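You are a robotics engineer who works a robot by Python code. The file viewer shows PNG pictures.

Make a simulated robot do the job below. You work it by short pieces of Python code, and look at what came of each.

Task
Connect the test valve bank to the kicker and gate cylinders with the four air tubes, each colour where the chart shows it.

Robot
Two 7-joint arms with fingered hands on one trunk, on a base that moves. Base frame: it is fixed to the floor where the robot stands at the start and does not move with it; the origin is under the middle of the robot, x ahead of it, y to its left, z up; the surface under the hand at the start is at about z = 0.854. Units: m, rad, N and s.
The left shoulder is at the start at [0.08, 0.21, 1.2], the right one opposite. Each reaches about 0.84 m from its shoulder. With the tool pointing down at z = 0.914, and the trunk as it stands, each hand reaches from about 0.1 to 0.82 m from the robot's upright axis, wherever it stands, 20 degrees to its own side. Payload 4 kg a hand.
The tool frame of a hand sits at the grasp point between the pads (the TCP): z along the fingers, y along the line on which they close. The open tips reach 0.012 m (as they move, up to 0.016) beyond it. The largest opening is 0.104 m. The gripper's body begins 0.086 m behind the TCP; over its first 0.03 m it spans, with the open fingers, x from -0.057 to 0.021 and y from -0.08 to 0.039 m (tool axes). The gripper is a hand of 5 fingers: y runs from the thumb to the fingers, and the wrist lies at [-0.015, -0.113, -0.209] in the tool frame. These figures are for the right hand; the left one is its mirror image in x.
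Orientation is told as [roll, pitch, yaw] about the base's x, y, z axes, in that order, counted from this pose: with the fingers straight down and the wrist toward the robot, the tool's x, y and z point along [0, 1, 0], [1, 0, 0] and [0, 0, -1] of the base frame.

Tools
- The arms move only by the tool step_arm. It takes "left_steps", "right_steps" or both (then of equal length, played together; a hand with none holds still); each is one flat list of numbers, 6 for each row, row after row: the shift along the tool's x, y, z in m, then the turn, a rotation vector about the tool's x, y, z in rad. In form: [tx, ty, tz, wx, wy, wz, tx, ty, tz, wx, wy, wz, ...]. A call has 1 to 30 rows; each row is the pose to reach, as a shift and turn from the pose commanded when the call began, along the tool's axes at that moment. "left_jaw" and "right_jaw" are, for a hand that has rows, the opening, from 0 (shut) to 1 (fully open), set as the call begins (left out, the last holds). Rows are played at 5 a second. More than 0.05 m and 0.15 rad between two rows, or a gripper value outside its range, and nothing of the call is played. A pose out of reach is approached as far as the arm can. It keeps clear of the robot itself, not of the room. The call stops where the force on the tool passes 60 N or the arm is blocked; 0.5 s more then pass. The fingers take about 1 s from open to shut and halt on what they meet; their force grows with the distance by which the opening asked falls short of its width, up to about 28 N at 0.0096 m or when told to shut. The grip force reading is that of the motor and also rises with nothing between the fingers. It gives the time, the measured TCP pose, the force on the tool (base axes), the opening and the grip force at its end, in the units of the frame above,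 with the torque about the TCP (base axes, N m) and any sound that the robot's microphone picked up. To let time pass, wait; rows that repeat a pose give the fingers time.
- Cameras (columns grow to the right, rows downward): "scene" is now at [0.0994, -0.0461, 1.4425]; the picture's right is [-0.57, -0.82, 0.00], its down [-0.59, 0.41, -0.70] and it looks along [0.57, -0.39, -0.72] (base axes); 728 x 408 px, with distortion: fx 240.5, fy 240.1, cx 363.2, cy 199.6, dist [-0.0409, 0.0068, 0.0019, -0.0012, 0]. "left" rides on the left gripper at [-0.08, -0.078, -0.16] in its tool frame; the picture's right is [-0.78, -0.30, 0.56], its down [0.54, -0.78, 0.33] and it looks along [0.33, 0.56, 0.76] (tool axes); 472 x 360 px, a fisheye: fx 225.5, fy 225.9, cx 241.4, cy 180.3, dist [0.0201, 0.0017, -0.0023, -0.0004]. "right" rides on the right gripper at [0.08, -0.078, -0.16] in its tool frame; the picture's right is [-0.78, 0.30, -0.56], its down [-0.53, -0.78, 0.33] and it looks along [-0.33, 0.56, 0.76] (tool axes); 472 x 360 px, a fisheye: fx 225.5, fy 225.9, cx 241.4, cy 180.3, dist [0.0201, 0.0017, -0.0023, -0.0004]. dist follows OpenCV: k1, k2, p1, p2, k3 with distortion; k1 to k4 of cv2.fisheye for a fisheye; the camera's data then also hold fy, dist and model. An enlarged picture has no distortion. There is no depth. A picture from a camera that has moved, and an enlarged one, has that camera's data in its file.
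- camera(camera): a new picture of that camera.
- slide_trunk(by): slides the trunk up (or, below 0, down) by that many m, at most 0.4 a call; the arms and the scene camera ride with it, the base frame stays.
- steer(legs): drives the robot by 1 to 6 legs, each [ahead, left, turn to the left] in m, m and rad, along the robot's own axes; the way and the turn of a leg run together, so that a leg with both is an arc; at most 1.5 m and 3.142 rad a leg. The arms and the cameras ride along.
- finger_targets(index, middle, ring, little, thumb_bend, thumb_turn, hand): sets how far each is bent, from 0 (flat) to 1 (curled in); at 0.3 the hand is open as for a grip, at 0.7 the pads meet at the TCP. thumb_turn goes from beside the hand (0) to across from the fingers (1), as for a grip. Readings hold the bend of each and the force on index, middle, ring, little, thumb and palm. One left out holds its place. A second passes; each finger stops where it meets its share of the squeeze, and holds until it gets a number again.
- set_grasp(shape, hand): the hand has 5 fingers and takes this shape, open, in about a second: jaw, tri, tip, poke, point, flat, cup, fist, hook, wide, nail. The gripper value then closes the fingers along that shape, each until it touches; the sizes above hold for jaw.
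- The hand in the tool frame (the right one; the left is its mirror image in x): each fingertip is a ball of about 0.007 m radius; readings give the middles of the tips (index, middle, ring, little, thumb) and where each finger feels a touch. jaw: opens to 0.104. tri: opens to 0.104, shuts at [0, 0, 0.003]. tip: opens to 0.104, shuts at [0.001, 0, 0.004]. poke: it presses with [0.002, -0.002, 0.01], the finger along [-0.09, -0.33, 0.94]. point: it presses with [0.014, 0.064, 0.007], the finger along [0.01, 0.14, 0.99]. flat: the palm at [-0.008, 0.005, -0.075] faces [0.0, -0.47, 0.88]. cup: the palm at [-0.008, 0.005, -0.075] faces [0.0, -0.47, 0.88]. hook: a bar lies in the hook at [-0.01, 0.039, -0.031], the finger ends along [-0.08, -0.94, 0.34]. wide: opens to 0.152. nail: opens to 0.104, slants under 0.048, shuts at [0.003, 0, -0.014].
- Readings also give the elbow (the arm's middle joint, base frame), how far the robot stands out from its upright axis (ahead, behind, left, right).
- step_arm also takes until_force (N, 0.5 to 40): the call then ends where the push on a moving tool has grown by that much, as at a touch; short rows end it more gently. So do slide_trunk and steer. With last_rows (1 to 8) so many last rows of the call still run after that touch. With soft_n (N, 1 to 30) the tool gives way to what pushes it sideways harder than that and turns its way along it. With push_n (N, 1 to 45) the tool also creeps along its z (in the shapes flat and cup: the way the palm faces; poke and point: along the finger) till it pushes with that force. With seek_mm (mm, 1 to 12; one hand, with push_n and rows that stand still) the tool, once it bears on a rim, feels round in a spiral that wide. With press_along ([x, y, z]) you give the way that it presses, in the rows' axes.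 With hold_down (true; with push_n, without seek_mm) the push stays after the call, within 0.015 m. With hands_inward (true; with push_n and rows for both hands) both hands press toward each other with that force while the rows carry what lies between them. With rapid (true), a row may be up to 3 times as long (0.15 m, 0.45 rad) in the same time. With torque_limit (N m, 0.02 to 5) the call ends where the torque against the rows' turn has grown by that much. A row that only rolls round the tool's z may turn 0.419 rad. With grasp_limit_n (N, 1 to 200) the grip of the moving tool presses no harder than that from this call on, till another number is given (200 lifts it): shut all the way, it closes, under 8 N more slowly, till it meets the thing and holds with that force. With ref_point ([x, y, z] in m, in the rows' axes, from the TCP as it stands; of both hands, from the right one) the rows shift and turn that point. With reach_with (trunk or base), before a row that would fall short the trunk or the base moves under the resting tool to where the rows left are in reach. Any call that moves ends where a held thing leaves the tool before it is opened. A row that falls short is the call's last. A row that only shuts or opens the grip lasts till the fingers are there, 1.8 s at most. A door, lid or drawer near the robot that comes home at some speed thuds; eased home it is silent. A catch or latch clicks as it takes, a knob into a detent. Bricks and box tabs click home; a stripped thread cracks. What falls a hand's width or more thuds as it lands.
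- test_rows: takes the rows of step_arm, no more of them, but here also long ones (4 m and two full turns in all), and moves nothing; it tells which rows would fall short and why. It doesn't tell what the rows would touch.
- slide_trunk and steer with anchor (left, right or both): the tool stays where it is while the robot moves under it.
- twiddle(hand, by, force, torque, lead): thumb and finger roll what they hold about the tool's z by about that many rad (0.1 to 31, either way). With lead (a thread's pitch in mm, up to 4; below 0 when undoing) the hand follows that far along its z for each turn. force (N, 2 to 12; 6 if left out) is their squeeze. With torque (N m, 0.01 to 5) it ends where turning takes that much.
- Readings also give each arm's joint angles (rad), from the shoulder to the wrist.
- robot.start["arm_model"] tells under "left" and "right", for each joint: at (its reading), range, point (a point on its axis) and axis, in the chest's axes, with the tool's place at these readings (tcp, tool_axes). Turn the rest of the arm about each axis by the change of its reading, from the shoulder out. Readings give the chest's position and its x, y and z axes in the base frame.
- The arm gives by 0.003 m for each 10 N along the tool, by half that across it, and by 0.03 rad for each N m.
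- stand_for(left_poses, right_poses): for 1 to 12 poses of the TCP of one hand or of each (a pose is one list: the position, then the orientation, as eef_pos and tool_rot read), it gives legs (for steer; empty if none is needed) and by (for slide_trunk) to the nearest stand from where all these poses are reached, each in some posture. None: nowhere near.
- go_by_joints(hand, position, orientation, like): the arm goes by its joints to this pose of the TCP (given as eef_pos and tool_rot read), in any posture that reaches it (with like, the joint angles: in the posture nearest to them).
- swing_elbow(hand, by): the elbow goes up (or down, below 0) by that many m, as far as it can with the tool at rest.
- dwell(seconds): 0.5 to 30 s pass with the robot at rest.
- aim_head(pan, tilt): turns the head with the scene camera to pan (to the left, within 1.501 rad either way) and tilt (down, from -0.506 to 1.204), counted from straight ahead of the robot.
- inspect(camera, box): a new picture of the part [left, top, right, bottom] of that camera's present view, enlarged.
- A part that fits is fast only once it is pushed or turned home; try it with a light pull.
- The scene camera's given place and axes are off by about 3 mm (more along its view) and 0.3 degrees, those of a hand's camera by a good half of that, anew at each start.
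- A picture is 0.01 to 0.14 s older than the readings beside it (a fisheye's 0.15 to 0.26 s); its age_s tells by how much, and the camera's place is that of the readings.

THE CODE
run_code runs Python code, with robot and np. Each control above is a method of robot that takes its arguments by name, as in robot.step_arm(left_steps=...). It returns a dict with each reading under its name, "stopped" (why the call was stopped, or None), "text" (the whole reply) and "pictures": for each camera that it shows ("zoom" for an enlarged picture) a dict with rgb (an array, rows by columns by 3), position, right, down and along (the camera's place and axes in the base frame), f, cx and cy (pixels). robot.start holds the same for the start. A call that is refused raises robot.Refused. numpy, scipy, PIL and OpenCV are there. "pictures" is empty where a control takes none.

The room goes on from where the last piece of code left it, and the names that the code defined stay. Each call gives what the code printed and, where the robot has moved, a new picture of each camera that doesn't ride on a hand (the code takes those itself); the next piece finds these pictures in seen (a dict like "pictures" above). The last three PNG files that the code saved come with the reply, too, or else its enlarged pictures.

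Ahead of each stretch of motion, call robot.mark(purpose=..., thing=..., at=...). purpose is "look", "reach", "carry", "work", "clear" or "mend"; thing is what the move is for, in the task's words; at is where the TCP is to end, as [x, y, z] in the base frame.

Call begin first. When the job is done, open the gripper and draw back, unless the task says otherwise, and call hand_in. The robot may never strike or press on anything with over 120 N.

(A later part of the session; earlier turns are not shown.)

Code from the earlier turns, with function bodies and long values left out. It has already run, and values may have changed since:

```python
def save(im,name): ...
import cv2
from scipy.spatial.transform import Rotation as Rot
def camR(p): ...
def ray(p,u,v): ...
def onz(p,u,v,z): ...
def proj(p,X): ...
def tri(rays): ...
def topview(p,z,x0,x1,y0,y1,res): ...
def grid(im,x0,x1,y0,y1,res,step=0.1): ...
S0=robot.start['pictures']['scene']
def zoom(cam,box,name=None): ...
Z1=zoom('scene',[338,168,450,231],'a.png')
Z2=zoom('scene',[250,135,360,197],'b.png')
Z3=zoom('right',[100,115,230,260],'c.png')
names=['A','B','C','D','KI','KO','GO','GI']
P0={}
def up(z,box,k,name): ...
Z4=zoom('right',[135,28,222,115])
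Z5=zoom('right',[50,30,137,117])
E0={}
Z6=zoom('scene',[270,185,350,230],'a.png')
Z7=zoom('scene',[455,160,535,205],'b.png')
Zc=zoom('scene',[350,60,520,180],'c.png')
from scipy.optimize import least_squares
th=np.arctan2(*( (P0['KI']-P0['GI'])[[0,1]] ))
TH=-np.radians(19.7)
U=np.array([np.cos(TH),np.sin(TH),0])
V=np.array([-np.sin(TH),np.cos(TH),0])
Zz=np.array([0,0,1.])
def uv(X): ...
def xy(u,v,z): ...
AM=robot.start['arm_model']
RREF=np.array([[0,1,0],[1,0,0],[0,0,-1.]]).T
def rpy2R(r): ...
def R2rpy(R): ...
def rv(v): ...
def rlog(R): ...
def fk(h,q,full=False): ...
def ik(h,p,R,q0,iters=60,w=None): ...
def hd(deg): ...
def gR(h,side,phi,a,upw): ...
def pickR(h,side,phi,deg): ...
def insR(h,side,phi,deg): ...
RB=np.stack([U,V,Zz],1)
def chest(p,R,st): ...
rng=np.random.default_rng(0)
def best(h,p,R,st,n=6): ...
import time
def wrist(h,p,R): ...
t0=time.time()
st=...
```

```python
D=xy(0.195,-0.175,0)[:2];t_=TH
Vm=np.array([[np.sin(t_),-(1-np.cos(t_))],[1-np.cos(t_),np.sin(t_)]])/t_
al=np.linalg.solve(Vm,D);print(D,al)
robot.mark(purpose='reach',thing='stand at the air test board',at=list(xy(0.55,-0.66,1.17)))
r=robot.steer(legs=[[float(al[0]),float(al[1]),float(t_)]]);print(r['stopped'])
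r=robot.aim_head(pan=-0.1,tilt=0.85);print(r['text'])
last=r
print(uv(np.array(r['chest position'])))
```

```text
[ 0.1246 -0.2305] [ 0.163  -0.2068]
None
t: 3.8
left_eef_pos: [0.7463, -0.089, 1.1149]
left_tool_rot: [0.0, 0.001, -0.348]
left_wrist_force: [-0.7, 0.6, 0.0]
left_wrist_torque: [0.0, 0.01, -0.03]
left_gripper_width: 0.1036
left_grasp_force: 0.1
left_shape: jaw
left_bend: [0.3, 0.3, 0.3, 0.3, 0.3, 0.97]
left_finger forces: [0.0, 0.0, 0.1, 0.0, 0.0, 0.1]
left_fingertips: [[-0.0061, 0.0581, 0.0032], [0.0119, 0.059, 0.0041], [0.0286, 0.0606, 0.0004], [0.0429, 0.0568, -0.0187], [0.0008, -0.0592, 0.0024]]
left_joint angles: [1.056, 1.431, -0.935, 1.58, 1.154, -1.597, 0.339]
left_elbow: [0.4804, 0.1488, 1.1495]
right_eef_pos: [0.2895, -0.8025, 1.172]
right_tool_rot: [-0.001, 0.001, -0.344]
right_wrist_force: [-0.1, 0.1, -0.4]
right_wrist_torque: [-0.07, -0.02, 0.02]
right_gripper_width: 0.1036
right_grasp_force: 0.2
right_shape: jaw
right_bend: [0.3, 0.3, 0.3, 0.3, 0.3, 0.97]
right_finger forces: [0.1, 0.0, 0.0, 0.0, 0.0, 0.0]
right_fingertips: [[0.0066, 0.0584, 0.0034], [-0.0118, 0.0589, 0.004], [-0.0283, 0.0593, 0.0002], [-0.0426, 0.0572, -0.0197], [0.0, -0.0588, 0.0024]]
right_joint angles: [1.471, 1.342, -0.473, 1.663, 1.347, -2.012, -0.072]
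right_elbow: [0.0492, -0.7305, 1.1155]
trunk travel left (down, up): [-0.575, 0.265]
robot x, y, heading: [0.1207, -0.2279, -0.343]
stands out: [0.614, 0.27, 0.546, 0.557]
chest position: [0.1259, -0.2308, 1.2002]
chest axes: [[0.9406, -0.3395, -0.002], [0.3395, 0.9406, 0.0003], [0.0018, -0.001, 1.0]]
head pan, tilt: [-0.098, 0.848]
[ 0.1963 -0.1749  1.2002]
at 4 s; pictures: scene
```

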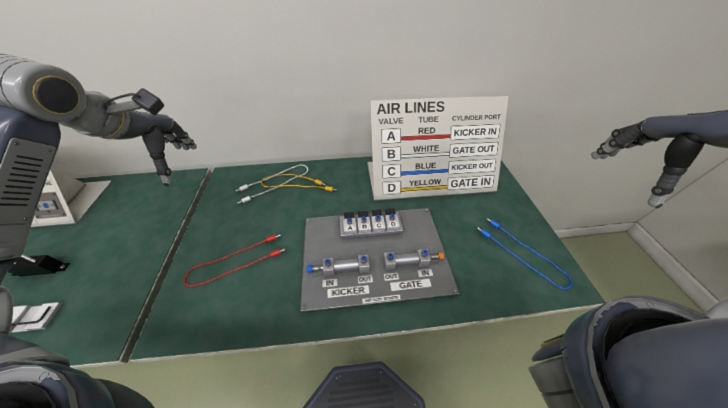

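```python
robot.mark(purpose='reach',thing='blue tube end',at=list(E0['B2'][1]))
r=robot.set_grasp(shape='tip',hand='right');last=r
for k in r:
    if k.startswith('right'): print(k,r[k])
S1=robot.camera(camera='scene')['pictures']['scene']
print({k:v for k,v in S1.items() if k!='rgb'})
Z8=zoom('scene',[570,95,728,220],'a.png')
R1=robot.camera(camera='right')['pictures']['right'];up(R1,(0,0,472,360),2,'b.png')
Z9=zoom('scene',[315,205,445,278],'c.png')
```

```text
right_eef_pos [0.2895, -0.8025, 1.172]
right_tool_rot [-0.001, 0.001, -0.346]
right_wrist_force [-0.4, 0.5, 0.1]
right_wrist_torque [0.02, -0.02, -0.01]
right_gripper_width 0.103
right_grasp_force 0.0
right_shape tip
right_bend [0.31, 0.9, 0.92, 0.92, 0.3, 0.97]
right_finger forces [0.0, 0.0, 0.0, 0.0, 0.1, 0.0]
right_fingertips [[0.001, 0.0588, 0.003], [-0.0091, -0.0037, -0.0421], [-0.0254, -0.0081, -0.0502], [-0.036, -0.0099, -0.0552], [0.0, -0.0588, 0.0024]]
right_joint angles [1.471, 1.342, -0.473, 1.663, 1.347, -2.012, -0.07]
right_elbow [0.0492, -0.7305, 1.1155]
{'position': array([ 0.2245, -0.2739,  1.4387]), 'right': array([-0.4298, -0.9029, -0.0001]), 'down': array([-0.6786,  0.3231, -0.6597]), 'along': array([ 0.5957, -0.2834, -0.7516]), 'f': 240.5, 'cx': 363.2, 'cy': 199.6, 'fy': 240.1, 'dist': array([-0.0409,  0.0068,  0.0019, -0.0012,  0.    ]), 'model': 'radial', 'age_s': 0.111}
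at 5 s; pictures: scene, a.png, b.png, c.png
```

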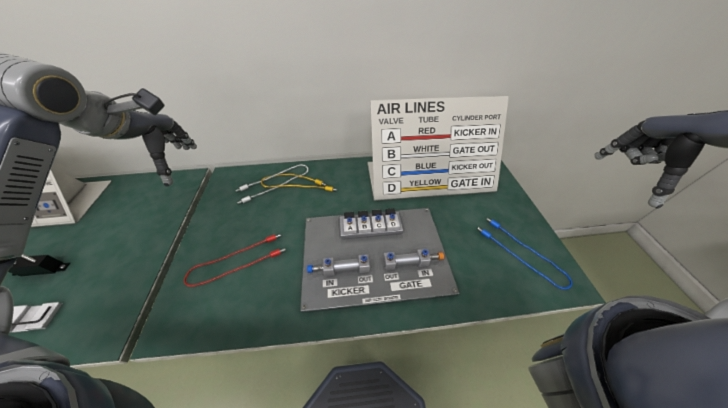

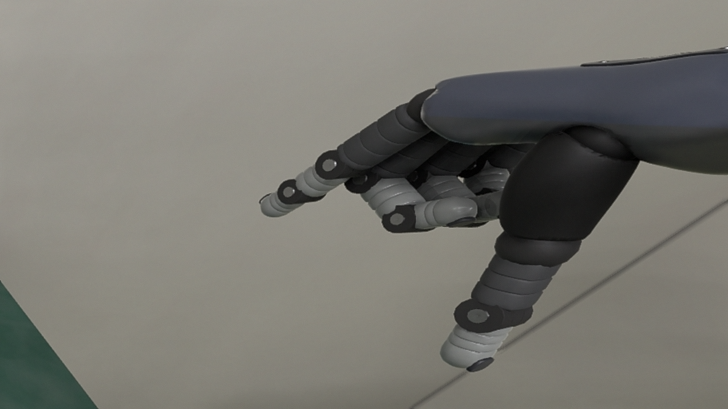

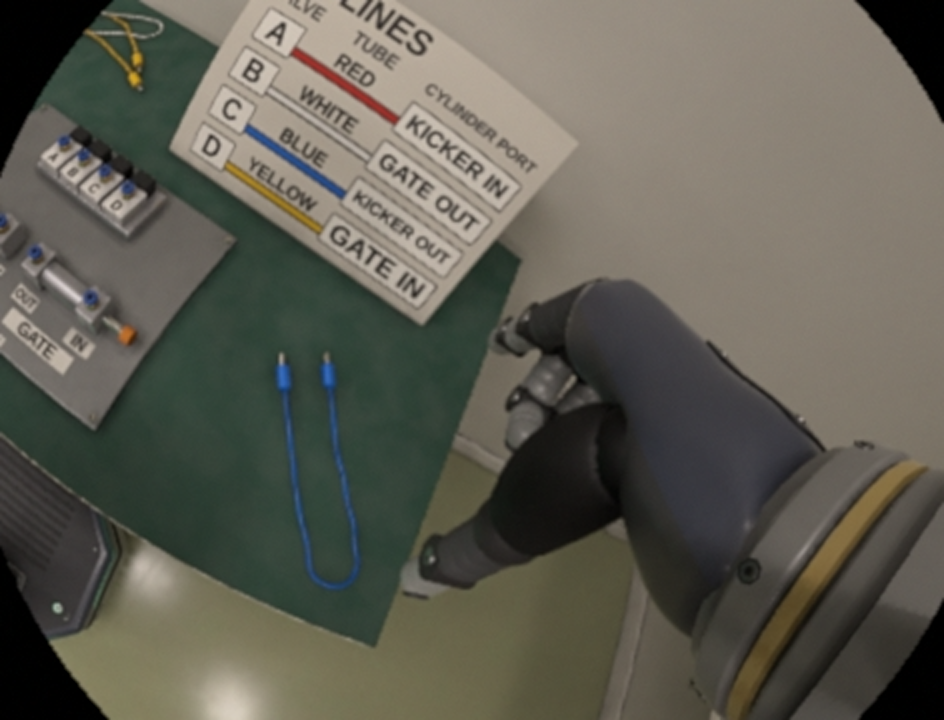

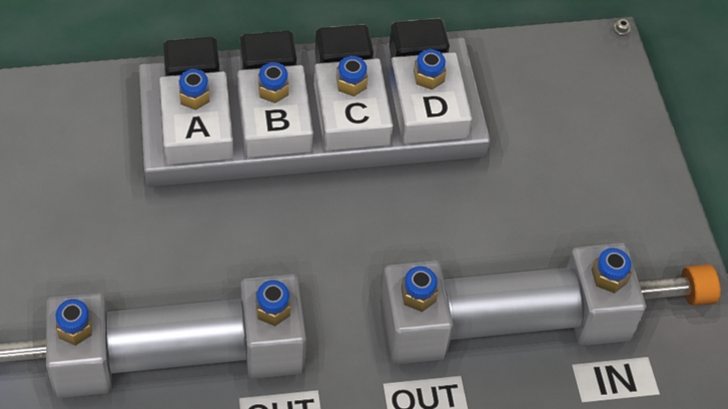

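```python
from scipy import ndimage as ndi
CAM={}
def cam(c):
    r=robot.camera(camera=c);CAM[c]=r['pictures'][c];return CAM[c]
def look(c,X,k=6.0,name=None,fresh=False):
    p=cam(c) if fresh or c not in CAM else CAM[c]
    u=proj(p,X)[0];H,W=p['rgb'].shape[:2];w=W/k/2;hh=H/k/2
    u=[np.clip(u[0],w,W-w),np.clip(u[1],hh,H-hh)]
    z=zoom(c,[u[0]-w,u[1]-hh,u[0]+w,u[1]+hh],name);z['cam']=c;return z
def hole(z,X,dbg=None):
    u=proj(z,X)[0];rr=0.0035*z['f']/((X-z['position'])@z['along'])
    im=z['rgb'].astype(float);H,W=im.shape[:2]
    w=int(rr*4.5);x0,y0=max(0,int(u[0])-w),max(0,int(u[1])-w)
    c=im[y0:int(u[1])+w,x0:int(u[0])+w]
    if c.shape[0]<w or c.shape[1]<w: return None
    c=cv2.resize(c,None,fx=4,fy=4,interpolation=cv2.INTER_CUBIC)
    blue=(c[...,2]-c[...,0]>45)
    lab,n=ndi.label(blue)
    if n==0:return None
    cu=(u-[x0,y0]+0.5)*4-0.5
    cands=[]
    for i in range(1,n+1):
        m=(lab==i)
        if m.sum()<(4*rr)**2*1.5: continue
        hull=cv2.convexHull(np.argwhere(m)[:,::-1].astype(np.int32));hm=np.zeros(m.shape,np.uint8);cv2.fillConvexPoly(hm,hull,1)
        dark=(hm>0)&(c[...,2]<95)&(c[...,2]-c[...,0]<30)
        l2,n2=ndi.label(dark)
        if n2==0: continue
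        j=1+np.argmax(ndi.sum(dark,l2,range(1,n2+1)));mm=ndi.binary_fill_holes(l2==j)
        if mm.sum()<(4*rr)**2*0.3: continue
        cy,cx=ndi.center_of_mass(mm);cands.append((np.hypot(cx-cu[0],cy-cu[1]),cx,cy,mm))
    if not cands:return None
    _,cx,cy,mm=min(cands,key=lambda a:a[0])
    if dbg is not None:
        d=np.clip(c,0,255).astype(np.uint8);d[mm^ndi.binary_erosion(mm)]=(255,0,0);dbg.append(cv2.resize(d,(160,160)))
    return np.array([(cx+0.5)/4-0.5+x0,(cy+0.5)/4-0.5+y0])
OBS=[];dbg=[]
Z1['cam']='scene';Z3['cam']='right';Z9['cam']='scene'
def addobs(z,ns,P,dbg=None):
    for n in ns:
        u=proj(z,P[n])[0];H,W=z['rgb'].shape[:2]
        if not(8<u[0]<W-8 and 8<u[1]<H-8): continue
        q=hole(z,P[n],dbg)
        if q is not None: OBS.append(({k:v for k,v in z.items() if k!='rgb'},n,q));print(z['cam'],n,q,q-u)
for z in (Z1,Z3,Z9): addobs(z,names,P0,dbg)
cam('right');cam('left')
za=look('right',(P0['B']+P0['C']+P0['KO']+P0['GI'])/4,4,'b.png');addobs(za,names,P0,dbg)
up(CAM['left'],(0,0,472,360),2,'c.png')
while len(dbg)%8: dbg.append(dbg[0]*0)
save(np.vstack([np.hstack(dbg[i:i+8]) for i in range(0,len(dbg),8)]),'a.png')
```

```text
scene A [195.0846  71.3389] [-0.4245 -2.9392]
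scene B [267.5291  58.5416] [-1.2799 -2.9627]
scene C [338.6486  45.9597] [-1.6964 -2.9568]
scene D [408.5774  33.6105] [-2.3031 -3.5908]
scene KI [139.6125 256.935 ] [-1.2795 -2.3902]
scene KO [318.0441 221.5775] [-2.3438 -1.8592]
scene GO [446.8427 196.1816] [-2.0667 -2.288 ]
scene GI [612.3977 163.3965] [-2.7752 -2.6088]
right A [315.4873  80.9599] [-0.1743  1.0922]
right B [347.7185 119.4665] [0.5046 1.3274]
right C [379.3326 157.2093] [0.5285 1.4853]
right D [410.3142 194.2092] [-0.518   0.8525]
right KI [129.6786  83.7908] [-1.0118  0.7633]
right KO [218.2941 183.6737] [-0.3818  1.4493]
right GO [281.707  255.2326] [-0.8932  1.8111]
right GI [362.6654 346.4954] [-0.6428  2.0873]
scene A [192.9213  79.1   ] [ 1.8256 -3.8993]
scene B [272.9459  72.3359] [ 1.5026 -4.8846]
scene C [352.3254  65.6983] [ 1.0796 -5.0555]
scene D [431.0589  59.0432] [-0.5365 -4.7816]
scene KI [ 71.2246 312.3761] [ 2.1108 -4.7789]
scene KO [272.5998 293.1032] [ 1.3558 -5.492 ]
scene GO [420.8929 278.9535] [ 0.9344 -5.4307]
scene GI [615.1568 260.3713] [-0.0586 -6.263 ]
right A [158.0476 324.1006] [ 1.297  -0.7209]
right B [194.3882 346.8669] [ 2.8561 -0.1048]
right C [227.7734 367.7578] [ 2.7596 -0.0561]
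right D [258.7865 387.0768] [ 0.3907 -1.0319]
right KO [ 68.4313 381.537 ] [5.6211 0.6177]
right GO [145.4272 420.877 ] [3.4906 0.264 ]
at 5 s; pictures: b.png, c.png, a.png
```

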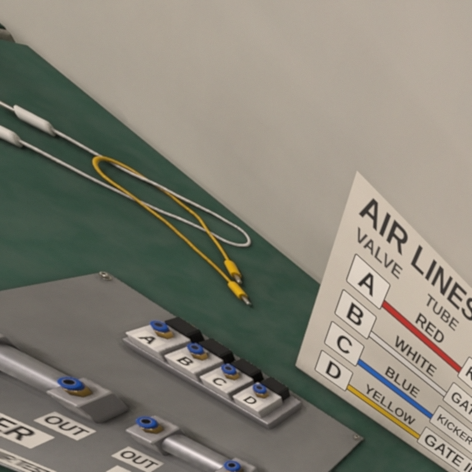

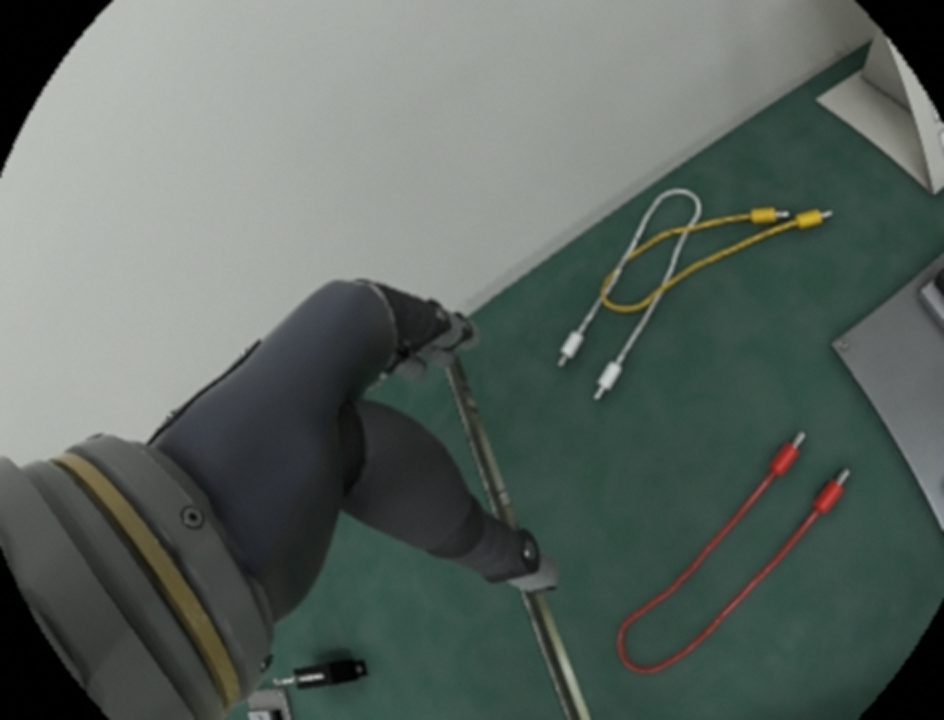

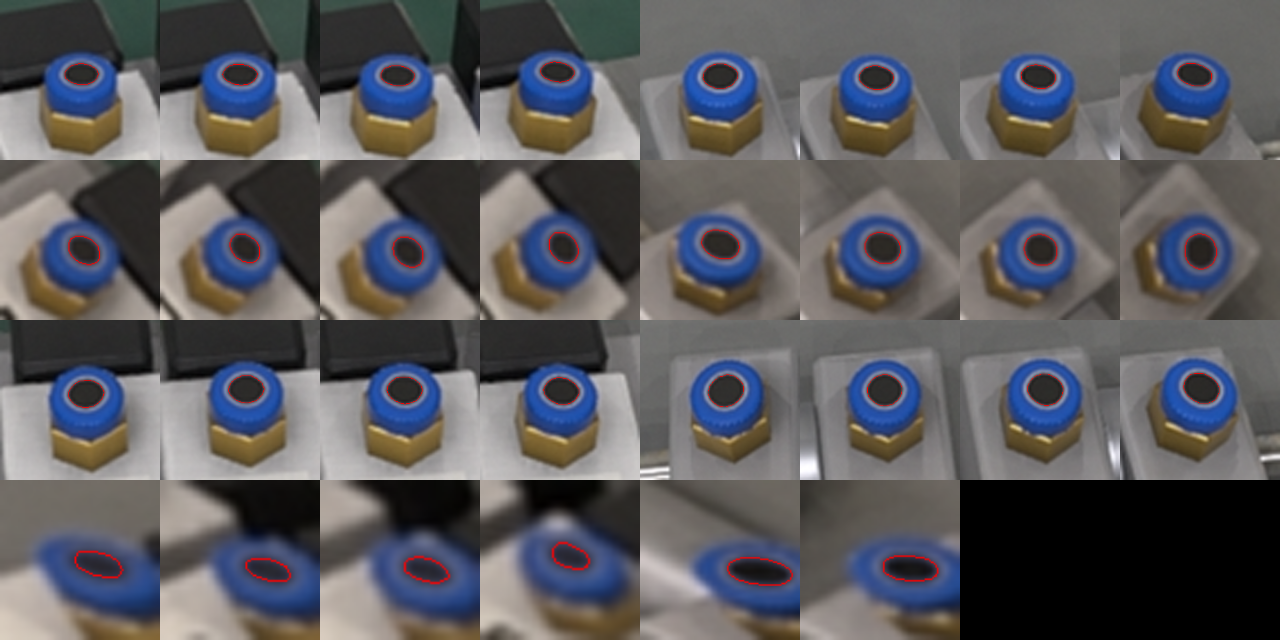

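```python
def cmask(im,col):
    im=im.astype(float);R_,G_,B_=im[...,0],im[...,1],im[...,2]
    if col=='R': return (R_-G_>35)&(R_>1.7*G_)
    if col=='B': return (B_-G_>22)&(B_-R_>45)
    if col=='Y': return (R_-B_>50)&(G_-B_>35)&(R_>G_)
    if col=='W': return (im.min(2)>105)&(im.max(2)-im.min(2)<35)
def sleeve(z,X,col,dbg=None):
    u=proj(z,X)[0];rr=0.007*z['f']/((X-z['position'])@z['along'])
    w=int(rr*4.5);x0,y0=max(0,int(u[0])-w),max(0,int(u[1])-w)
    c=cv2.resize(z['rgb'][y0:int(u[1])+w,x0:int(u[0])+w],None,fx=3,fy=3,interpolation=cv2.INTER_CUBIC)
    m=ndi.binary_fill_holes(cmask(c,col)).astype(np.uint8);k=int(rr*3*1.1)|1
    m=cv2.morphologyEx(m,cv2.MORPH_OPEN,cv2.getStructuringElement(cv2.MORPH_ELLIPSE,(k,k)))
    lab,n=ndi.label(m)
    if n==0:return None
    cu=(u-[x0,y0]+0.5)*3-0.5
    cs=np.array(ndi.center_of_mass(m,lab,range(1,n+1)))[:,::-1];i=np.argmin(np.linalg.norm(cs-cu,axis=1));mm=lab==i+1
    if dbg is not None:
        d=c.copy();d[mm^ndi.binary_erosion(mm,iterations=2)]=(255,0,255);dbg.append(cv2.resize(d,(160,160)))
    return (cs[i]+0.5)/3-0.5+[x0,y0]
def sheet(dbg,name,n=8):
    dbg=list(dbg)
    while len(dbg)%n: dbg.append(dbg[0]*0)
    save(np.vstack([np.hstack(dbg[i:i+n]) for i in range(0,len(dbg),n)]),name)
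PP=dict(P0)
for n,(t,b) in E0.items(): PP[n]=b+(t-b)*0.325
dbg=[];cam('scene')
def addsl(z,ns,dbg):
    for n in ns:
        q=sleeve(z,PP[n],n[0],dbg)
        if q is not None: OBS.append(({k:v for k,v in z.items() if k!='rgb'},n,q));print(z['cam'],n,q-proj(z,PP[n])[0])
Z2['cam']=Z6['cam']=Z7['cam']='scene';Z4['cam']=Z5['cam']='right'
addsl(Z2,['W1','W2','Y1','Y2'],dbg);addsl(Z4,['W1','W2','Y1','Y2'],dbg);addsl(Z6,['R1','R2'],dbg);addsl(Z5,['R1','R2'],dbg);addsl(Z7,['B1','B2'],dbg)
for c,cols in [('scene','WYRB'),('left','WYR'),('right','B')]:
    for col in cols:
        z=look(c,(PP[col+'1']+PP[col+'2'])/2);addsl(z,[col+'1',col+'2'],dbg)
sheet(dbg,'a.png')
```

```text
scene W1 [-1.2291  0.2441]
scene W2 [-1.8803 -0.4687]
scene Y1 [-1.2132 -0.8327]
scene Y2 [-1.8715 -0.976 ]
right W1 [-2.0304 -2.9338]
right W2 [-2.398  -3.4588]
right Y1 [-0.7278 -1.1757]
right Y2 [-0.9971 -1.133 ]
scene R1 [-0.0929 -1.138 ]
scene R2 [ 0.3557 -0.5539]
right R1 [-1.9785 -1.0107]
right R2 [-2.8171 -0.7862]
scene B1 [-0.5706 -2.1562]
scene B2 [-0.8284 -2.3612]
scene W1 [-1.3786  0.525 ]
scene W2 [-1.4581 -0.1172]
scene Y1 [-0.7758 -0.901 ]
scene Y2 [-1.3685 -1.3671]
scene R1 [ 1.0414 -1.3307]
scene R2 [ 1.262  -0.7072]
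scene B1 [ 1.7789 -2.7407]
scene B2 [ 1.6414 -2.9555]
left W1 [-1.2611 -6.5357]
left W2 [-2.7582 -7.5097]
left Y1 [ 4.4566 -5.409 ]
left Y2 [ 2.3448 -5.5871]
left R1 [-3.7672 -6.6058]
left R2 [-4.3726 -6.5818]
right B1 [4.522  5.6083]
right B2 [4.1386 4.9753]
at 5 s; pictures: a.png
```

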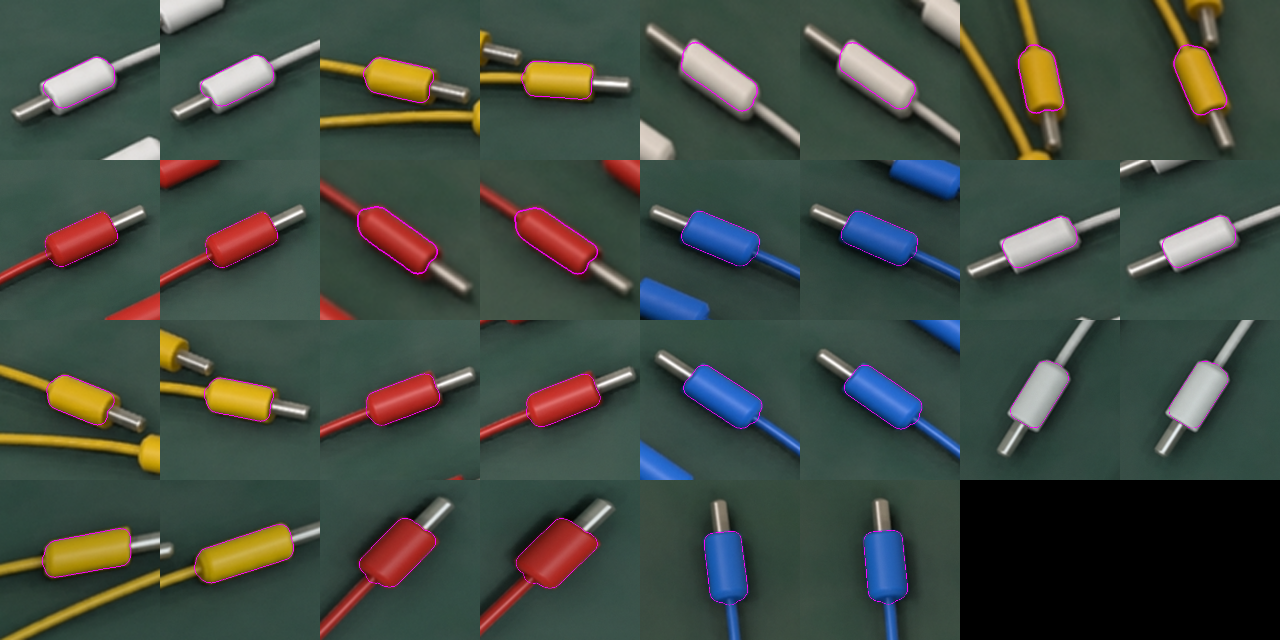

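```python
MT={c:np.zeros(6) for c in ['scene','left','right']}
def fix(z,m=None):
    m=MT[z['cam']] if m is None else m
    R=camR(z);R2=R@rv(m[3:]);o=dict(z);o['position']=z['position']+R@m[:3];o['right'],o['down'],o['along']=R2.T;return o
def vkey(z): return (z['cam'],)+tuple(np.round(z['position'],3))
def BA(verbose=True,vs=(0.0004,0.0012)):
    ns=sorted({o[1] for o in OBS});cs=list(MT);vk=sorted({vkey(o[0]) for o in OBS})
    grp={}
    for z,n,q in OBS: grp.setdefault((vkey(z),z['f'],z['cx'],z['cy']),[z,[],[]]); g=grp[(vkey(z),z['f'],z['cx'],z['cy'])];g[1].append(ns.index(n));g[2].append(q)
    x0=np.r_[np.concatenate([PP[n] for n in ns]),np.concatenate([MT[c] for c in cs]),np.zeros(6*len(vk))];N=3*len(ns)
    isport=np.array([n in names for n in ns]);issl=np.array([n[0] in 'WYRB' and len(n)==2 for n in ns])
    def res(x,out=None):
        X=x[:N].reshape(-1,3);M=x[N:N+18].reshape(3,6);Vv=x[N+18:].reshape(-1,6);r=[]
        for k,(z,ii,qs) in grp.items():
            zz=fix(z,M[cs.index(z['cam'])]+Vv[vk.index(k[0])]);d=(X[ii]-zz['position'])@zz['along']
            e=(proj(zz,X[ii])-np.array(qs))*(d/z['f'])[:,None]
            sg=np.where(isport[ii],0.0002,0.0006)[:,None];r.append((e/sg).ravel())
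            if out is not None: out.append((k[0],[ns[i] for i in ii],np.round(np.abs(e).max()*1000,2)))
        for i,c in enumerate(cs):
            s=1 if c=='scene' else .55
            r.append(M[i]/(s*np.array([.002,.002,.004,.004,.004,.004])))
        r.append((Vv/np.array([vs[0]]*3+[vs[1]]*3)).ravel())
        zs=X[issl,2];r.append((zs-zs.mean())/0.0007)
        iv=[ns.index(n) for n in names[:4]];ic=[ns.index(n) for n in names[4:]]
        r.append((X[iv,2]-X[iv,2].mean())/0.0001);r.append((X[ic,2]-X[ic,2].mean())/0.0001)
        return np.concatenate(r)
    s=least_squares(res,x0,x_scale=0.001,loss='soft_l1',f_scale=2)
    X=s.x[:N].reshape(-1,3)
    for i,n in enumerate(ns): PP[n]=X[i]
    for i,c in enumerate(cs): MT[c]=s.x[N+6*i:N+6*i+6]
    if verbose:
        C=np.sqrt(np.diag(np.linalg.inv(s.jac.T@s.jac)))
        for i,n in enumerate(ns): print(n,uv(X[i]),np.round(C[3*i:3*i+3]*1000,1))
        for i,c in enumerate(cs): print(c,np.round(MT[c]*1000,1),np.round(C[N+6*i:N+6*i+6]*1000,1))
        o=[];res(s.x,o);print([(a[0][0],a[2]) for a in o]);print(np.round(s.x[N+18:].reshape(-1,6)*1000,1))
BA()
```

```text
A [ 0.6993 -0.1856  0.9065] [1.4 1.1 1.7]
B [ 0.6993 -0.2256  0.9065] [1.3 1.1 1.7]
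B1 [ 0.6717 -0.6176  0.8578] [1.4 1.6 1.9]
B2 [ 0.6414 -0.5754  0.8578] [1.4 1.5 1.9]
C [ 0.6992 -0.2655  0.9065] [1.3 1.1 1.7]
D [ 0.6992 -0.3055  0.9066] [1.3 1.1 1.7]
GI [ 0.5792 -0.3666  0.9062] [1.2 1.1 1.7]
GO [ 0.5793 -0.2785  0.9062] [1.2 1.  1.7]
KI [ 0.5794 -0.1245  0.9062] [1.2 1.  1.7]
KO [ 0.5793 -0.2126  0.9062] [1.2 1.  1.7]
R1 [0.6912 0.0403 0.8579] [1.5 1.1 1.9]
R2 [0.6424 0.0224 0.8578] [1.5 1.1 1.8]
W1 [0.9075 0.1629 0.8584] [2.1 1.3 2. ]
W2 [0.8515 0.1435 0.8584] [2.  1.3 1.9]
Y1 [ 0.9055 -0.0899  0.8587] [1.9 1.3 1.9]
Y2 [ 0.8708 -0.1255  0.8585] [1.8 1.3 1.9]
scene [ 0.   1.3 -2.3  0.5  2.3  3.3] [1.2 1.3 1.5 1.8 1.5 1.5]
left [ 0.4  0.6 -0.7 -2.4 -0.  -0.5] [1.  1.  1.7 2.2 2.  1.8]
right [ 1.4 -0.3  2.  -1.4 -0.2 -1.9] [1.1 0.9 1.5 1.5 1.4 1.4]
[('scene', np.float64(0.12)), ('right', np.float64(0.09)), ('scene', np.float64(0.04)), ('right', np.float64(0.1)), ('scene', np.float64(0.37)), ('right', np.float64(0.42)), ('scene', np.float64(0.41)), ('right', np.float64(0.22)), ('scene', np.float64(0.33)), ('scene', np.float64(0.05)), ('scene', np.float64(0.13)), ('scene', np.float64(0.2)), ('scene', np.float64(0.15)), ('left', np.float64(0.27)), ('left', np.float64(0.47)), ('left', np.float64(0.32)), ('right', np.float64(0.24))]
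[[ 0.1  0.1 -0.  -0.7 -0.  -0.1]
 [-0.1  0.2 -0.1 -0.5 -1.  -0.3]
 [ 0.2 -0.2  0.1  0.1  1.  -0.2]
 [-0.1  0.  -0.1  0.  -0.   0. ]
 [ 0.1  0.   0.1  0.   0.2  0.2]]
at 5 s; pictures: none, as the robot has not moved
```

```python
from scipy.interpolate import CubicSpline, PchipInterpolator
from scipy.spatial.transform import RotationSpline
ST={'r':robot.camera(camera='scene')}
print(ST['r'].keys())
if 'right_eef_pos' not in ST['r']: ST['r']=last
def pose(h,r=None):
    r=r or ST['r'];return np.array(r[h+'_eef_pos']),rpy2R(r[h+'_tool_rot'])
def path(p0,R0,wps,dp=0.042,dr=0.13,ease=True):
    ps=np.array([p0]+[w[0] for w in wps]);Rs=[R0]+[w[1] for w in wps]
    d=[max(np.linalg.norm(ps[i+1]-ps[i])/dp,np.linalg.norm(rlog(Rs[i].T@Rs[i+1]))/dr,0.3) for i in range(len(wps))]
    t=np.r_[0,np.cumsum(d)];ts=np.linspace(0,t[-1],400)
    Pp=PchipInterpolator(t,ps)(ts);Rr=RotationSpline(t,Rot.from_matrix(np.array(Rs)))(ts)
    ds=np.maximum(np.linalg.norm(np.diff(Pp,axis=0),axis=1)/dp,(Rr[:-1].inv()*Rr[1:]).magnitude()/dr)+1e-9
    s=np.r_[0,np.cumsum(ds)];L=s[-1]
    n=int(np.ceil(L+(1.1 if ease else 0)));w=np.ones(n)
    if ease and n>=3: w[0]=0.5;w[-1]=0.4
    si=np.cumsum(w)/w.sum()*L;ti=np.interp(si,s,ts)
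    return list(zip(PchipInterpolator(t,ps)(ti),RotationSpline(t,Rot.from_matrix(np.array(Rs)))(ti).as_matrix()))
def rows(p0,R0,pl):
    return [float(x) for p,R in pl for x in np.r_[R0.T@(p-p0),rlog(R0.T@R)]]
def plan(h,wps,**k):
    p0,R0=pose(h);return path(p0,R0,wps,**k)
def test(h,pl):
    p0,R0=pose(h);r=robot.test_rows(**{h+'_steps':rows(p0,R0,pl[:30])});return r['text']
def show(h,r=None):
    r=r or ST['r'];p,R=pose(h,r);F=np.array(r[h+'_wrist_force'])
    print('t',r['t'],'stop:',r['stopped'],'uv',uv(p),'F',np.round(uv(F),1),'T',r[h+'_wrist_torque'],'w',r[h+'_gripper_width'],'g',r[h+'_grasp_force'],'ff',r[h+'_finger forces'])
    print('  tips',r[h+'_fingertips'][0],r[h+'_fingertips'][4],'q',r[h+'_joint angles'],'elb',uv(np.array(r[h+'_elbow'])))
    for ln in r['text'].split('\n'):
        if ln.split(':')[0] not in robot.start: print('  >>',ln)
def run(h,pl,jaw=None,**k):
    p0,R0=pose(h);a={h+'_steps':rows(p0,R0,pl)}
    if jaw is not None: a[h+'_jaw']=float(jaw)
    r=robot.step_arm(**a,**k);ST['r']=r;CAM.clear();show(h);return r
def mir(h,X): return np.array(X,float)*([1,1,1] if h=='right' else [-1,1,1])
HANDPTS={'idxPIP':([0.008,0.035,-0.03],0.01),'idxMCP':([0.012,0.025,-0.075],0.013),'midDIP':([-0.01,0.016,-0.035],0.008),'ringDIP':([-0.027,0.01,-0.043],0.008),'litDIP':([-0.04,0.005,-0.05],0.008),
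 'litMCP':([-0.046,0.015,-0.08],0.012),'thumb':([0.002,-0.04,-0.06],0.016),'palm':([-0.015,-0.04,-0.12],0.042),'cam':([0.085,-0.085,-0.172],0.03),'flange':([-0.015,-0.07,-0.153],0.045),'wrist':([-0.015,-0.113,-0.209],0.055)}
def clear(h,pl):
    worst={}
    for i,(p,R) in enumerate(pl):
        for n,(x,rr) in HANDPTS.items():
            X=uv(p+R@mir(h,x));d={'table':X[2]-0.851,'wall':1.026-X[0]}
            for nm,lo,hi in [('chart',(0.805,-0.69,0.85),(0.90,-0.265,1.13)),('valves',(0.66,-0.335,0.85),(0.73,-0.155,0.908)),('cyl',(0.56,-0.425,0.85),(0.597,-0.065,0.908))]:
                d[nm]=np.linalg.norm(np.maximum(0,np.maximum(np.array(lo)-X,X-np.array(hi))))
            for k,v in d.items():
                if k not in worst or v-rr<worst[k][0]: worst[k]=(round(float(v-rr),3),n,i)
    print(len(pl),'rows',worst)
PHI=48;CT=np.array([0.0005,0,0.0035])
def adeg(n):
    t,b=E0[n];a=uv(t)-uv(b);return float(np.degrees(np.arctan2(a[1],a[0])))
h='right';dg=adeg('B2');Rp=pickR(h,'index',PHI,dg);G=PP['B2']-0.002*hd(dg);pg=G-Rp@mir(h,CT)
pl=plan(h,[(pg+[0,0,0.035],Rp)]);clear(h,pl);print(test(h,pl))
```

```text
dict_keys(['stopped', 'text', 'taken', 'pictures'])
11 rows {'table': (0.046, 'litDIP', 10), 'wall': (0.369, 'idxPIP', 10), 'chart': (0.148, 'idxPIP', 10), 'valves': (0.233, 'thumb', 10), 'cyl': (0.132, 'thumb', 10)}
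every row is in reach
right fingertips at the last pose, as now bent (base frame): [[0.425, -0.812, 0.895], [0.371, -0.764, 0.921], [0.352, -0.766, 0.917], [0.341, -0.767, 0.914], [0.389, -0.701, 0.895]]
at 5 s; pictures: scene
```

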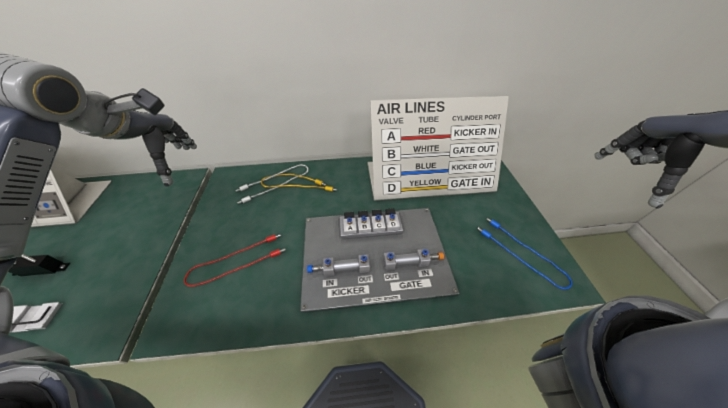

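```python
robot.mark(purpose='reach',thing='blue tube, first end',at=list(pg))
r=run('right',pl,jaw=0.29)
def overlay(z,pts,name,k=2):
    im=cv2.resize(z['rgb'],None,fx=k,fy=k,interpolation=cv2.INTER_CUBIC);zz=fix(z)
    for X,rad,col in pts:
        u=(proj(zz,X)[0]+0.5)*k-0.5;rr=rad*z['f']/((X-zz['position'])@zz['along'])*k
        cv2.circle(im,(int(round(u[0])),int(round(u[1]))),max(2,int(round(rr))),col,1,cv2.LINE_AA)
    save(im,name)
def tips(h):
    p,R=pose(h);f=np.array(ST['r'][h+'_fingertips']);return [p+R@f[0],p+R@f[4]]
p,R=pose('right')
z=look('right',p-[0,0,0.015],4);overlay(z,[(t,0.007,(255,255,0)) for t in tips('right')]+[(PP['B2'],0.007,(255,0,0)),(PP['B1'],0.007,(255,0,0))],'a.png')
dbg=[];addsl(z,['B2'],dbg)
z=look('right',PP['B1']);addsl(z,['B1'],dbg)
z=look('scene',p-[0,0,0.015]);overlay(z,[(t,0.007,(255,255,0)) for t in tips('right')]+[(PP['B2'],0.007,(255,0,0))],'b.png',1.5)
up(CAM['right'],(0,0,472,360),2,'c.png')
```

```text
t 8.0 stop: None uv [ 0.6372 -0.5786  0.8982] F [-0.4 -0.1 -0.2] T [-0.01, 0.0, -0.01] w 0.0325 g 0.0 ff [0.0, 0.0, 0.1, 0.0, 0.0, 0.0]
  tips [0.0, 0.0222, 0.0039] [-0.0001, -0.023, 0.0034] q [1.587, 0.089, -0.784, 1.944, 0.56, -1.206, 0.422] elb [ 0.2579 -0.3979  0.8983]
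  >> right joints allow a turn about the tool's z of: [2.269, -3.491]
right B2 [ 2.5619 -8.6051]
right B1 [44.5506 20.6409]
at 8 s; pictures: scene, a.png, b.png, c.png
```

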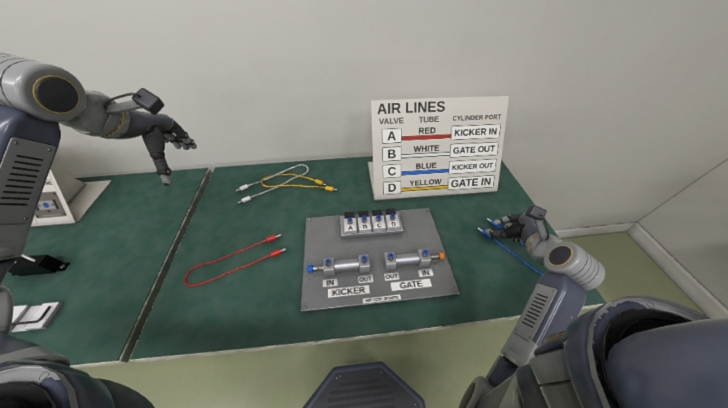

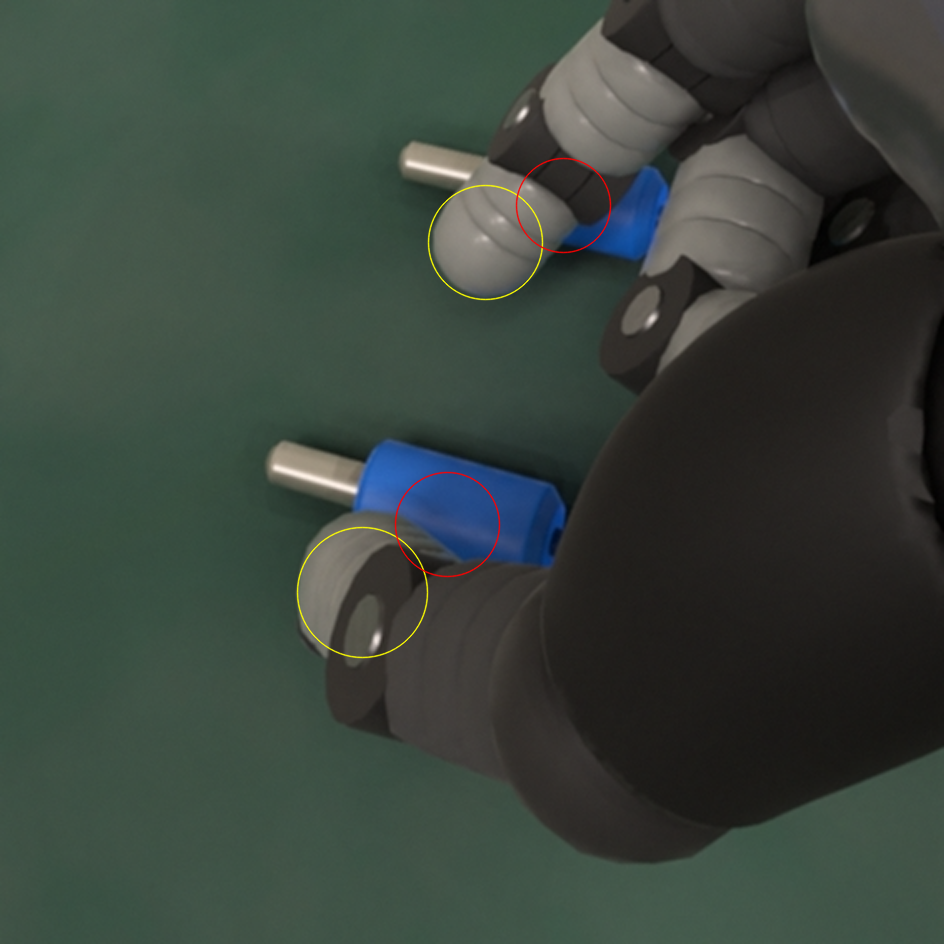

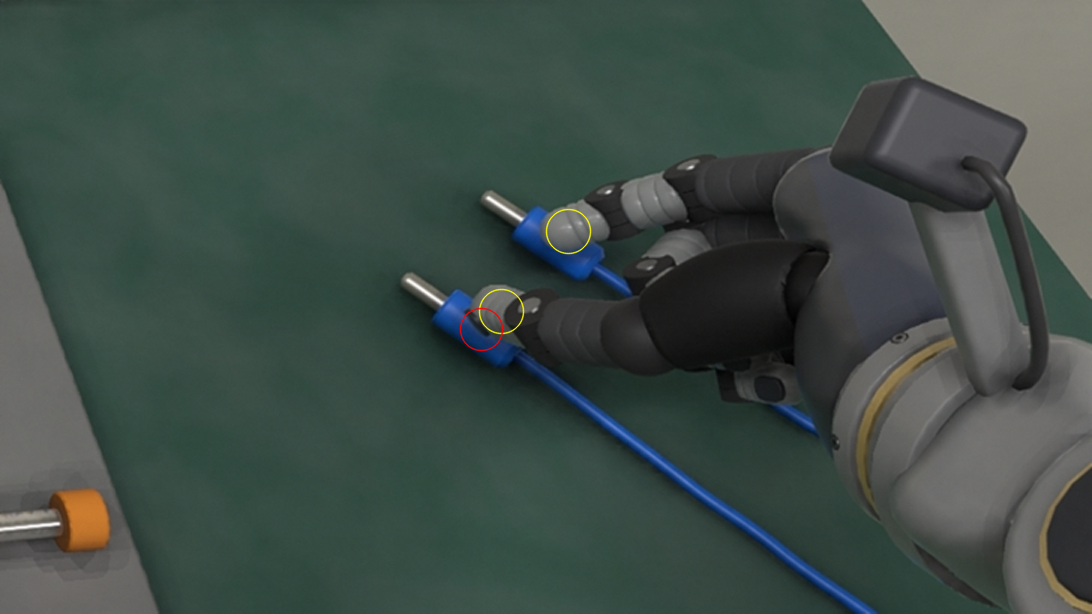

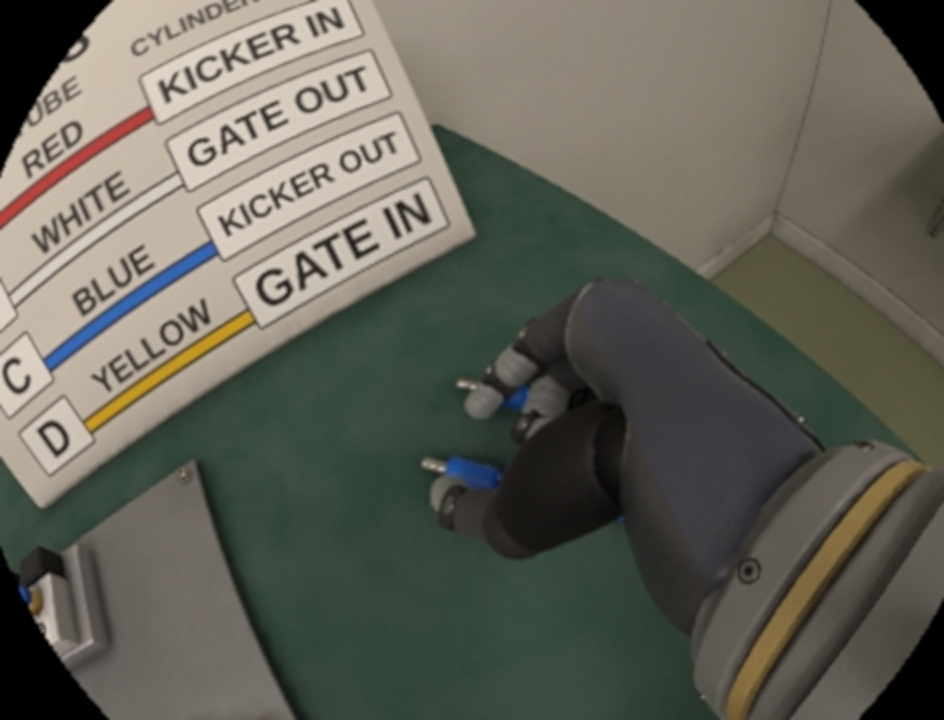

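```python
from scipy.optimize import minimize
OBS=OBS[:-2]
# plug model: s measured from the sleeve's middle toward the stem tip
SL=[(-0.013,0.006),(-0.012,0.007),(0.012,0.007),(0.013,0.006)];STM=[(0.013,0.003),(0.026,0.003),(0.027,0.0021)]
ang=np.linspace(0,2*np.pi,40,endpoint=False)
def outline(z,c,a,n=60):
    e1=np.cross(a,[0.3,0.5,0.8]);e1/=np.linalg.norm(e1);e2=np.cross(a,e1);ring=np.cos(ang)[:,None]*e1+np.sin(ang)[:,None]*e2
    out=[]
    for prof in (SL,STM):
        u=proj(z,np.concatenate([c+s*a+r*ring for s,r in prof])).astype(np.float32)
        hl=cv2.convexHull(u)[:,0];out.append(hl)
    return out
def samples(hl,n):
    P=np.r_[hl,hl[:1]].astype(float);d=np.diff(P,axis=0);L=np.linalg.norm(d,axis=1);s=np.r_[0,np.cumsum(L)]
    t=(np.arange(n)+.5)/n*s[-1];i=np.searchsorted(s,t)-1
    return P[i]+d[i]*((t-s[i])/L[i])[:,None],np.c_[d[i,1],-d[i,0]]/L[i][:,None],s[-1]
def prep(z,c,sig):
    pxmm=z['f']/((c-z['position'])@z['along'])*0.001;s=max(0.8,sig*pxmm)
    im=ndi.gaussian_filter(np.sqrt(z['rgb'].astype(np.float32))*16,(s,s,0))
    return np.gradient(im,axis=1)*s*2.5,np.gradient(im,axis=0)*s*2.5
def score(z,g,c,a):
    o=outline(z,c,a);tot=0
    for j,hl in enumerate(o):
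        P,N,L=samples(hl,160 if j==0 else 90)
        w=np.ones(len(P))
        if j==1: w=np.clip(-np.array([cv2.pointPolygonTest(o[0],(float(x),float(y)),True) for x,y in P])/2,0,1)
        mx=P[:,0].astype(np.float32)[None];my=P[:,1].astype(np.float32)[None]
        gx=np.stack([ndi.map_coordinates(g[0][...,k],[P[:,1],P[:,0]],order=1) for k in range(3)],1);gy=np.stack([ndi.map_coordinates(g[1][...,k],[P[:,1],P[:,0]],order=1) for k in range(3)],1)
        m=np.linalg.norm(gx*N[:,:1]+gy*N[:,1:],axis=1)
        tot+=(w*np.tanh(m/80)).mean()*(1 if j==0 else 0.7)
    return tot
def fitplug(zs,c0,a0,prior=None,sigs=(0.9,0.4,0.2)):
    zs=[fix(z) for z in zs];e1=np.cross(a0,[0.3,0.5,0.8]);e1/=np.linalg.norm(e1);e2=np.cross(a0,e1)
    def un(x):
        a=a0+(x[3]*e1+x[4]*e2)*0.06;return c0+x[:3]*0.001,a/np.linalg.norm(a)
    x=np.zeros(5)
    for sg in sigs:
        gs=[prep(z,c0,sg) for z in zs]
        def f(x):
            c,a=un(x);return -sum(score(z,g,c,a) for z,g in zip(zs,gs))+0.0005*x@x+(prior(c,a) if prior else 0)
        s=minimize(f,x,method='Nelder-Mead',options=dict(initial_simplex=np.r_[[x],x+np.eye(5)*sg*1.5],xatol=0.02,fatol=1e-4,maxfev=500));x=s.x
    return un(x)
def drawplug(zs,c,a,name,extra=(),half=0.04,size=520):
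    ims=[]
    for z in zs:
        zz=fix(z);u=proj(zz,c+0.008*a)[0];w=half*z['f']/((c-zz['position'])@zz['along']);k=size/(2*w)
        M=np.array([[k,0,size/2-k*u[0]],[0,k,size/2-k*u[1]]]);im=cv2.warpAffine(z['rgb'],M,(size,size),flags=cv2.INTER_CUBIC)
        for hl in outline(zz,c,a): cv2.polylines(im,[np.round((hl*k+M[:,2])*8).astype(np.int32)],True,(255,0,255),1,cv2.LINE_AA,3)
        for X in extra:
            q=proj(zz,X)*k+M[:,2];cv2.polylines(im,[np.round(q*8).astype(np.int32)],True,(0,255,0),1,cv2.LINE_AA,3)
        ims.append(im)
    save(np.hstack(ims),name)
zs=[look('right',PP['B2']),look('scene',PP['B2'])]
t0=time.time();c,a=fitplug(zs,PP['B2'],hd(dg));print(time.time()-t0,uv(c),uv(a),uv(PP['B2']),dg,np.degrees(np.arctan2(a@V,a@U)))
drawplug(zs,c,a,'a.png')
```

```text
3.610957622528076 [ 0.6443 -0.578   0.8526] [0.7846 0.6137 0.0877] [ 0.6414 -0.5754  0.8578] 36.93469226162688 38.03089820227417
at 8 s; pictures: a.png
```

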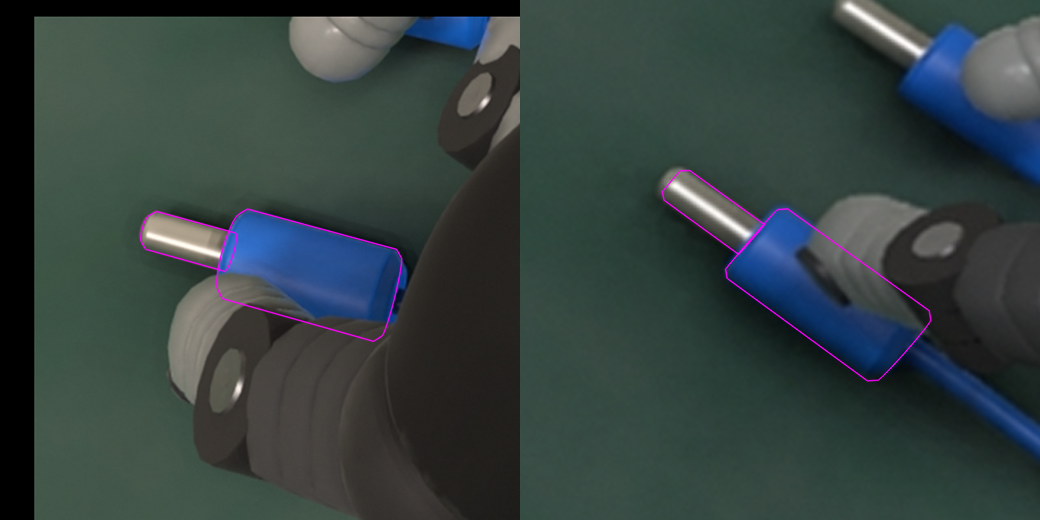

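```python
ZS=0.858
flat=lambda c,a:((c[2]-ZS)/0.001)**2+(a[2]/0.03)**2
c,a=fitplug(zs[:1],PP['B2'],hd(dg),flat);print(uv(c),np.degrees(np.arctan2(a@V,a@U)))
c2,a2=fitplug(zs[1:],PP['B2'],hd(dg),flat);print(uv(c2),np.degrees(np.arctan2(a2@V,a2@U)))
cB=0.7*c+0.3*c2;dg=float(np.degrees(np.arctan2((a+a2)@V,(a+a2)@U)))
CT=np.array([0.0,-0.0004,0.0037])
Rp=pickR(h,'index',PHI,dg);pg=cB-0.002*hd(dg)-Rp@mir(h,CT)
p,R=pose(h);print(uv(p),uv(pg))
pl=[(pg+[0,0,0.018],Rp),(pg+[0,0,0.008],Rp),(pg+[0,0,0.004],Rp),(pg+[0,0,0.001],Rp),(pg+[0,0,-0.001],Rp),(pg+[0,0,-0.003],Rp)]
r=run(h,pl,until_force=2.5)
print([uv(t) for t in tips(h)])
p,R=pose(h)
zs=[look('right',cB,5),look('scene',cB)];drawplug(zs,cB,hd(dg),'a.png')
```

```text
[ 0.6415 -0.5773  0.858 ] 35.69711020597493
[ 0.6416 -0.5749  0.858 ] 35.77576971702861
[ 0.6372 -0.5786  0.8982] [ 0.6381 -0.5795  0.8607]
t 10.4 stop: stopped in row 6 (right hand): the force on the tool changed by as much as was asked; the commanded pose now lies on the row's line, as far along as the tool got uv [ 0.6374 -0.5782  0.862 ] F [0.3 0.  0.1] T [0.02, 0.0, 0.03] w 0.0276 g 7.3 ff [0.1, 0.0, 0.1, 0.1, 0.1, 0.0]
  tips [0.0002, 0.0148, 0.0015] [0.0004, -0.0142, -0.0001] q [1.59, -0.01, -0.756, 1.878, 0.543, -1.1, 0.318] elb [ 0.2601 -0.3638  0.9004]
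  >> right joints allow a turn about the tool's z of: [2.443, -3.316]
  >> stopped in row 6 (right hand): the force on the tool changed by as much as was asked; the commanded pose now lies on the row's line, as far along as the tool got
[array([ 0.647 , -0.5895,  0.861 ]), array([ 0.6293, -0.5665,  0.8624])]
at 10 s; pictures: scene, a.png
```

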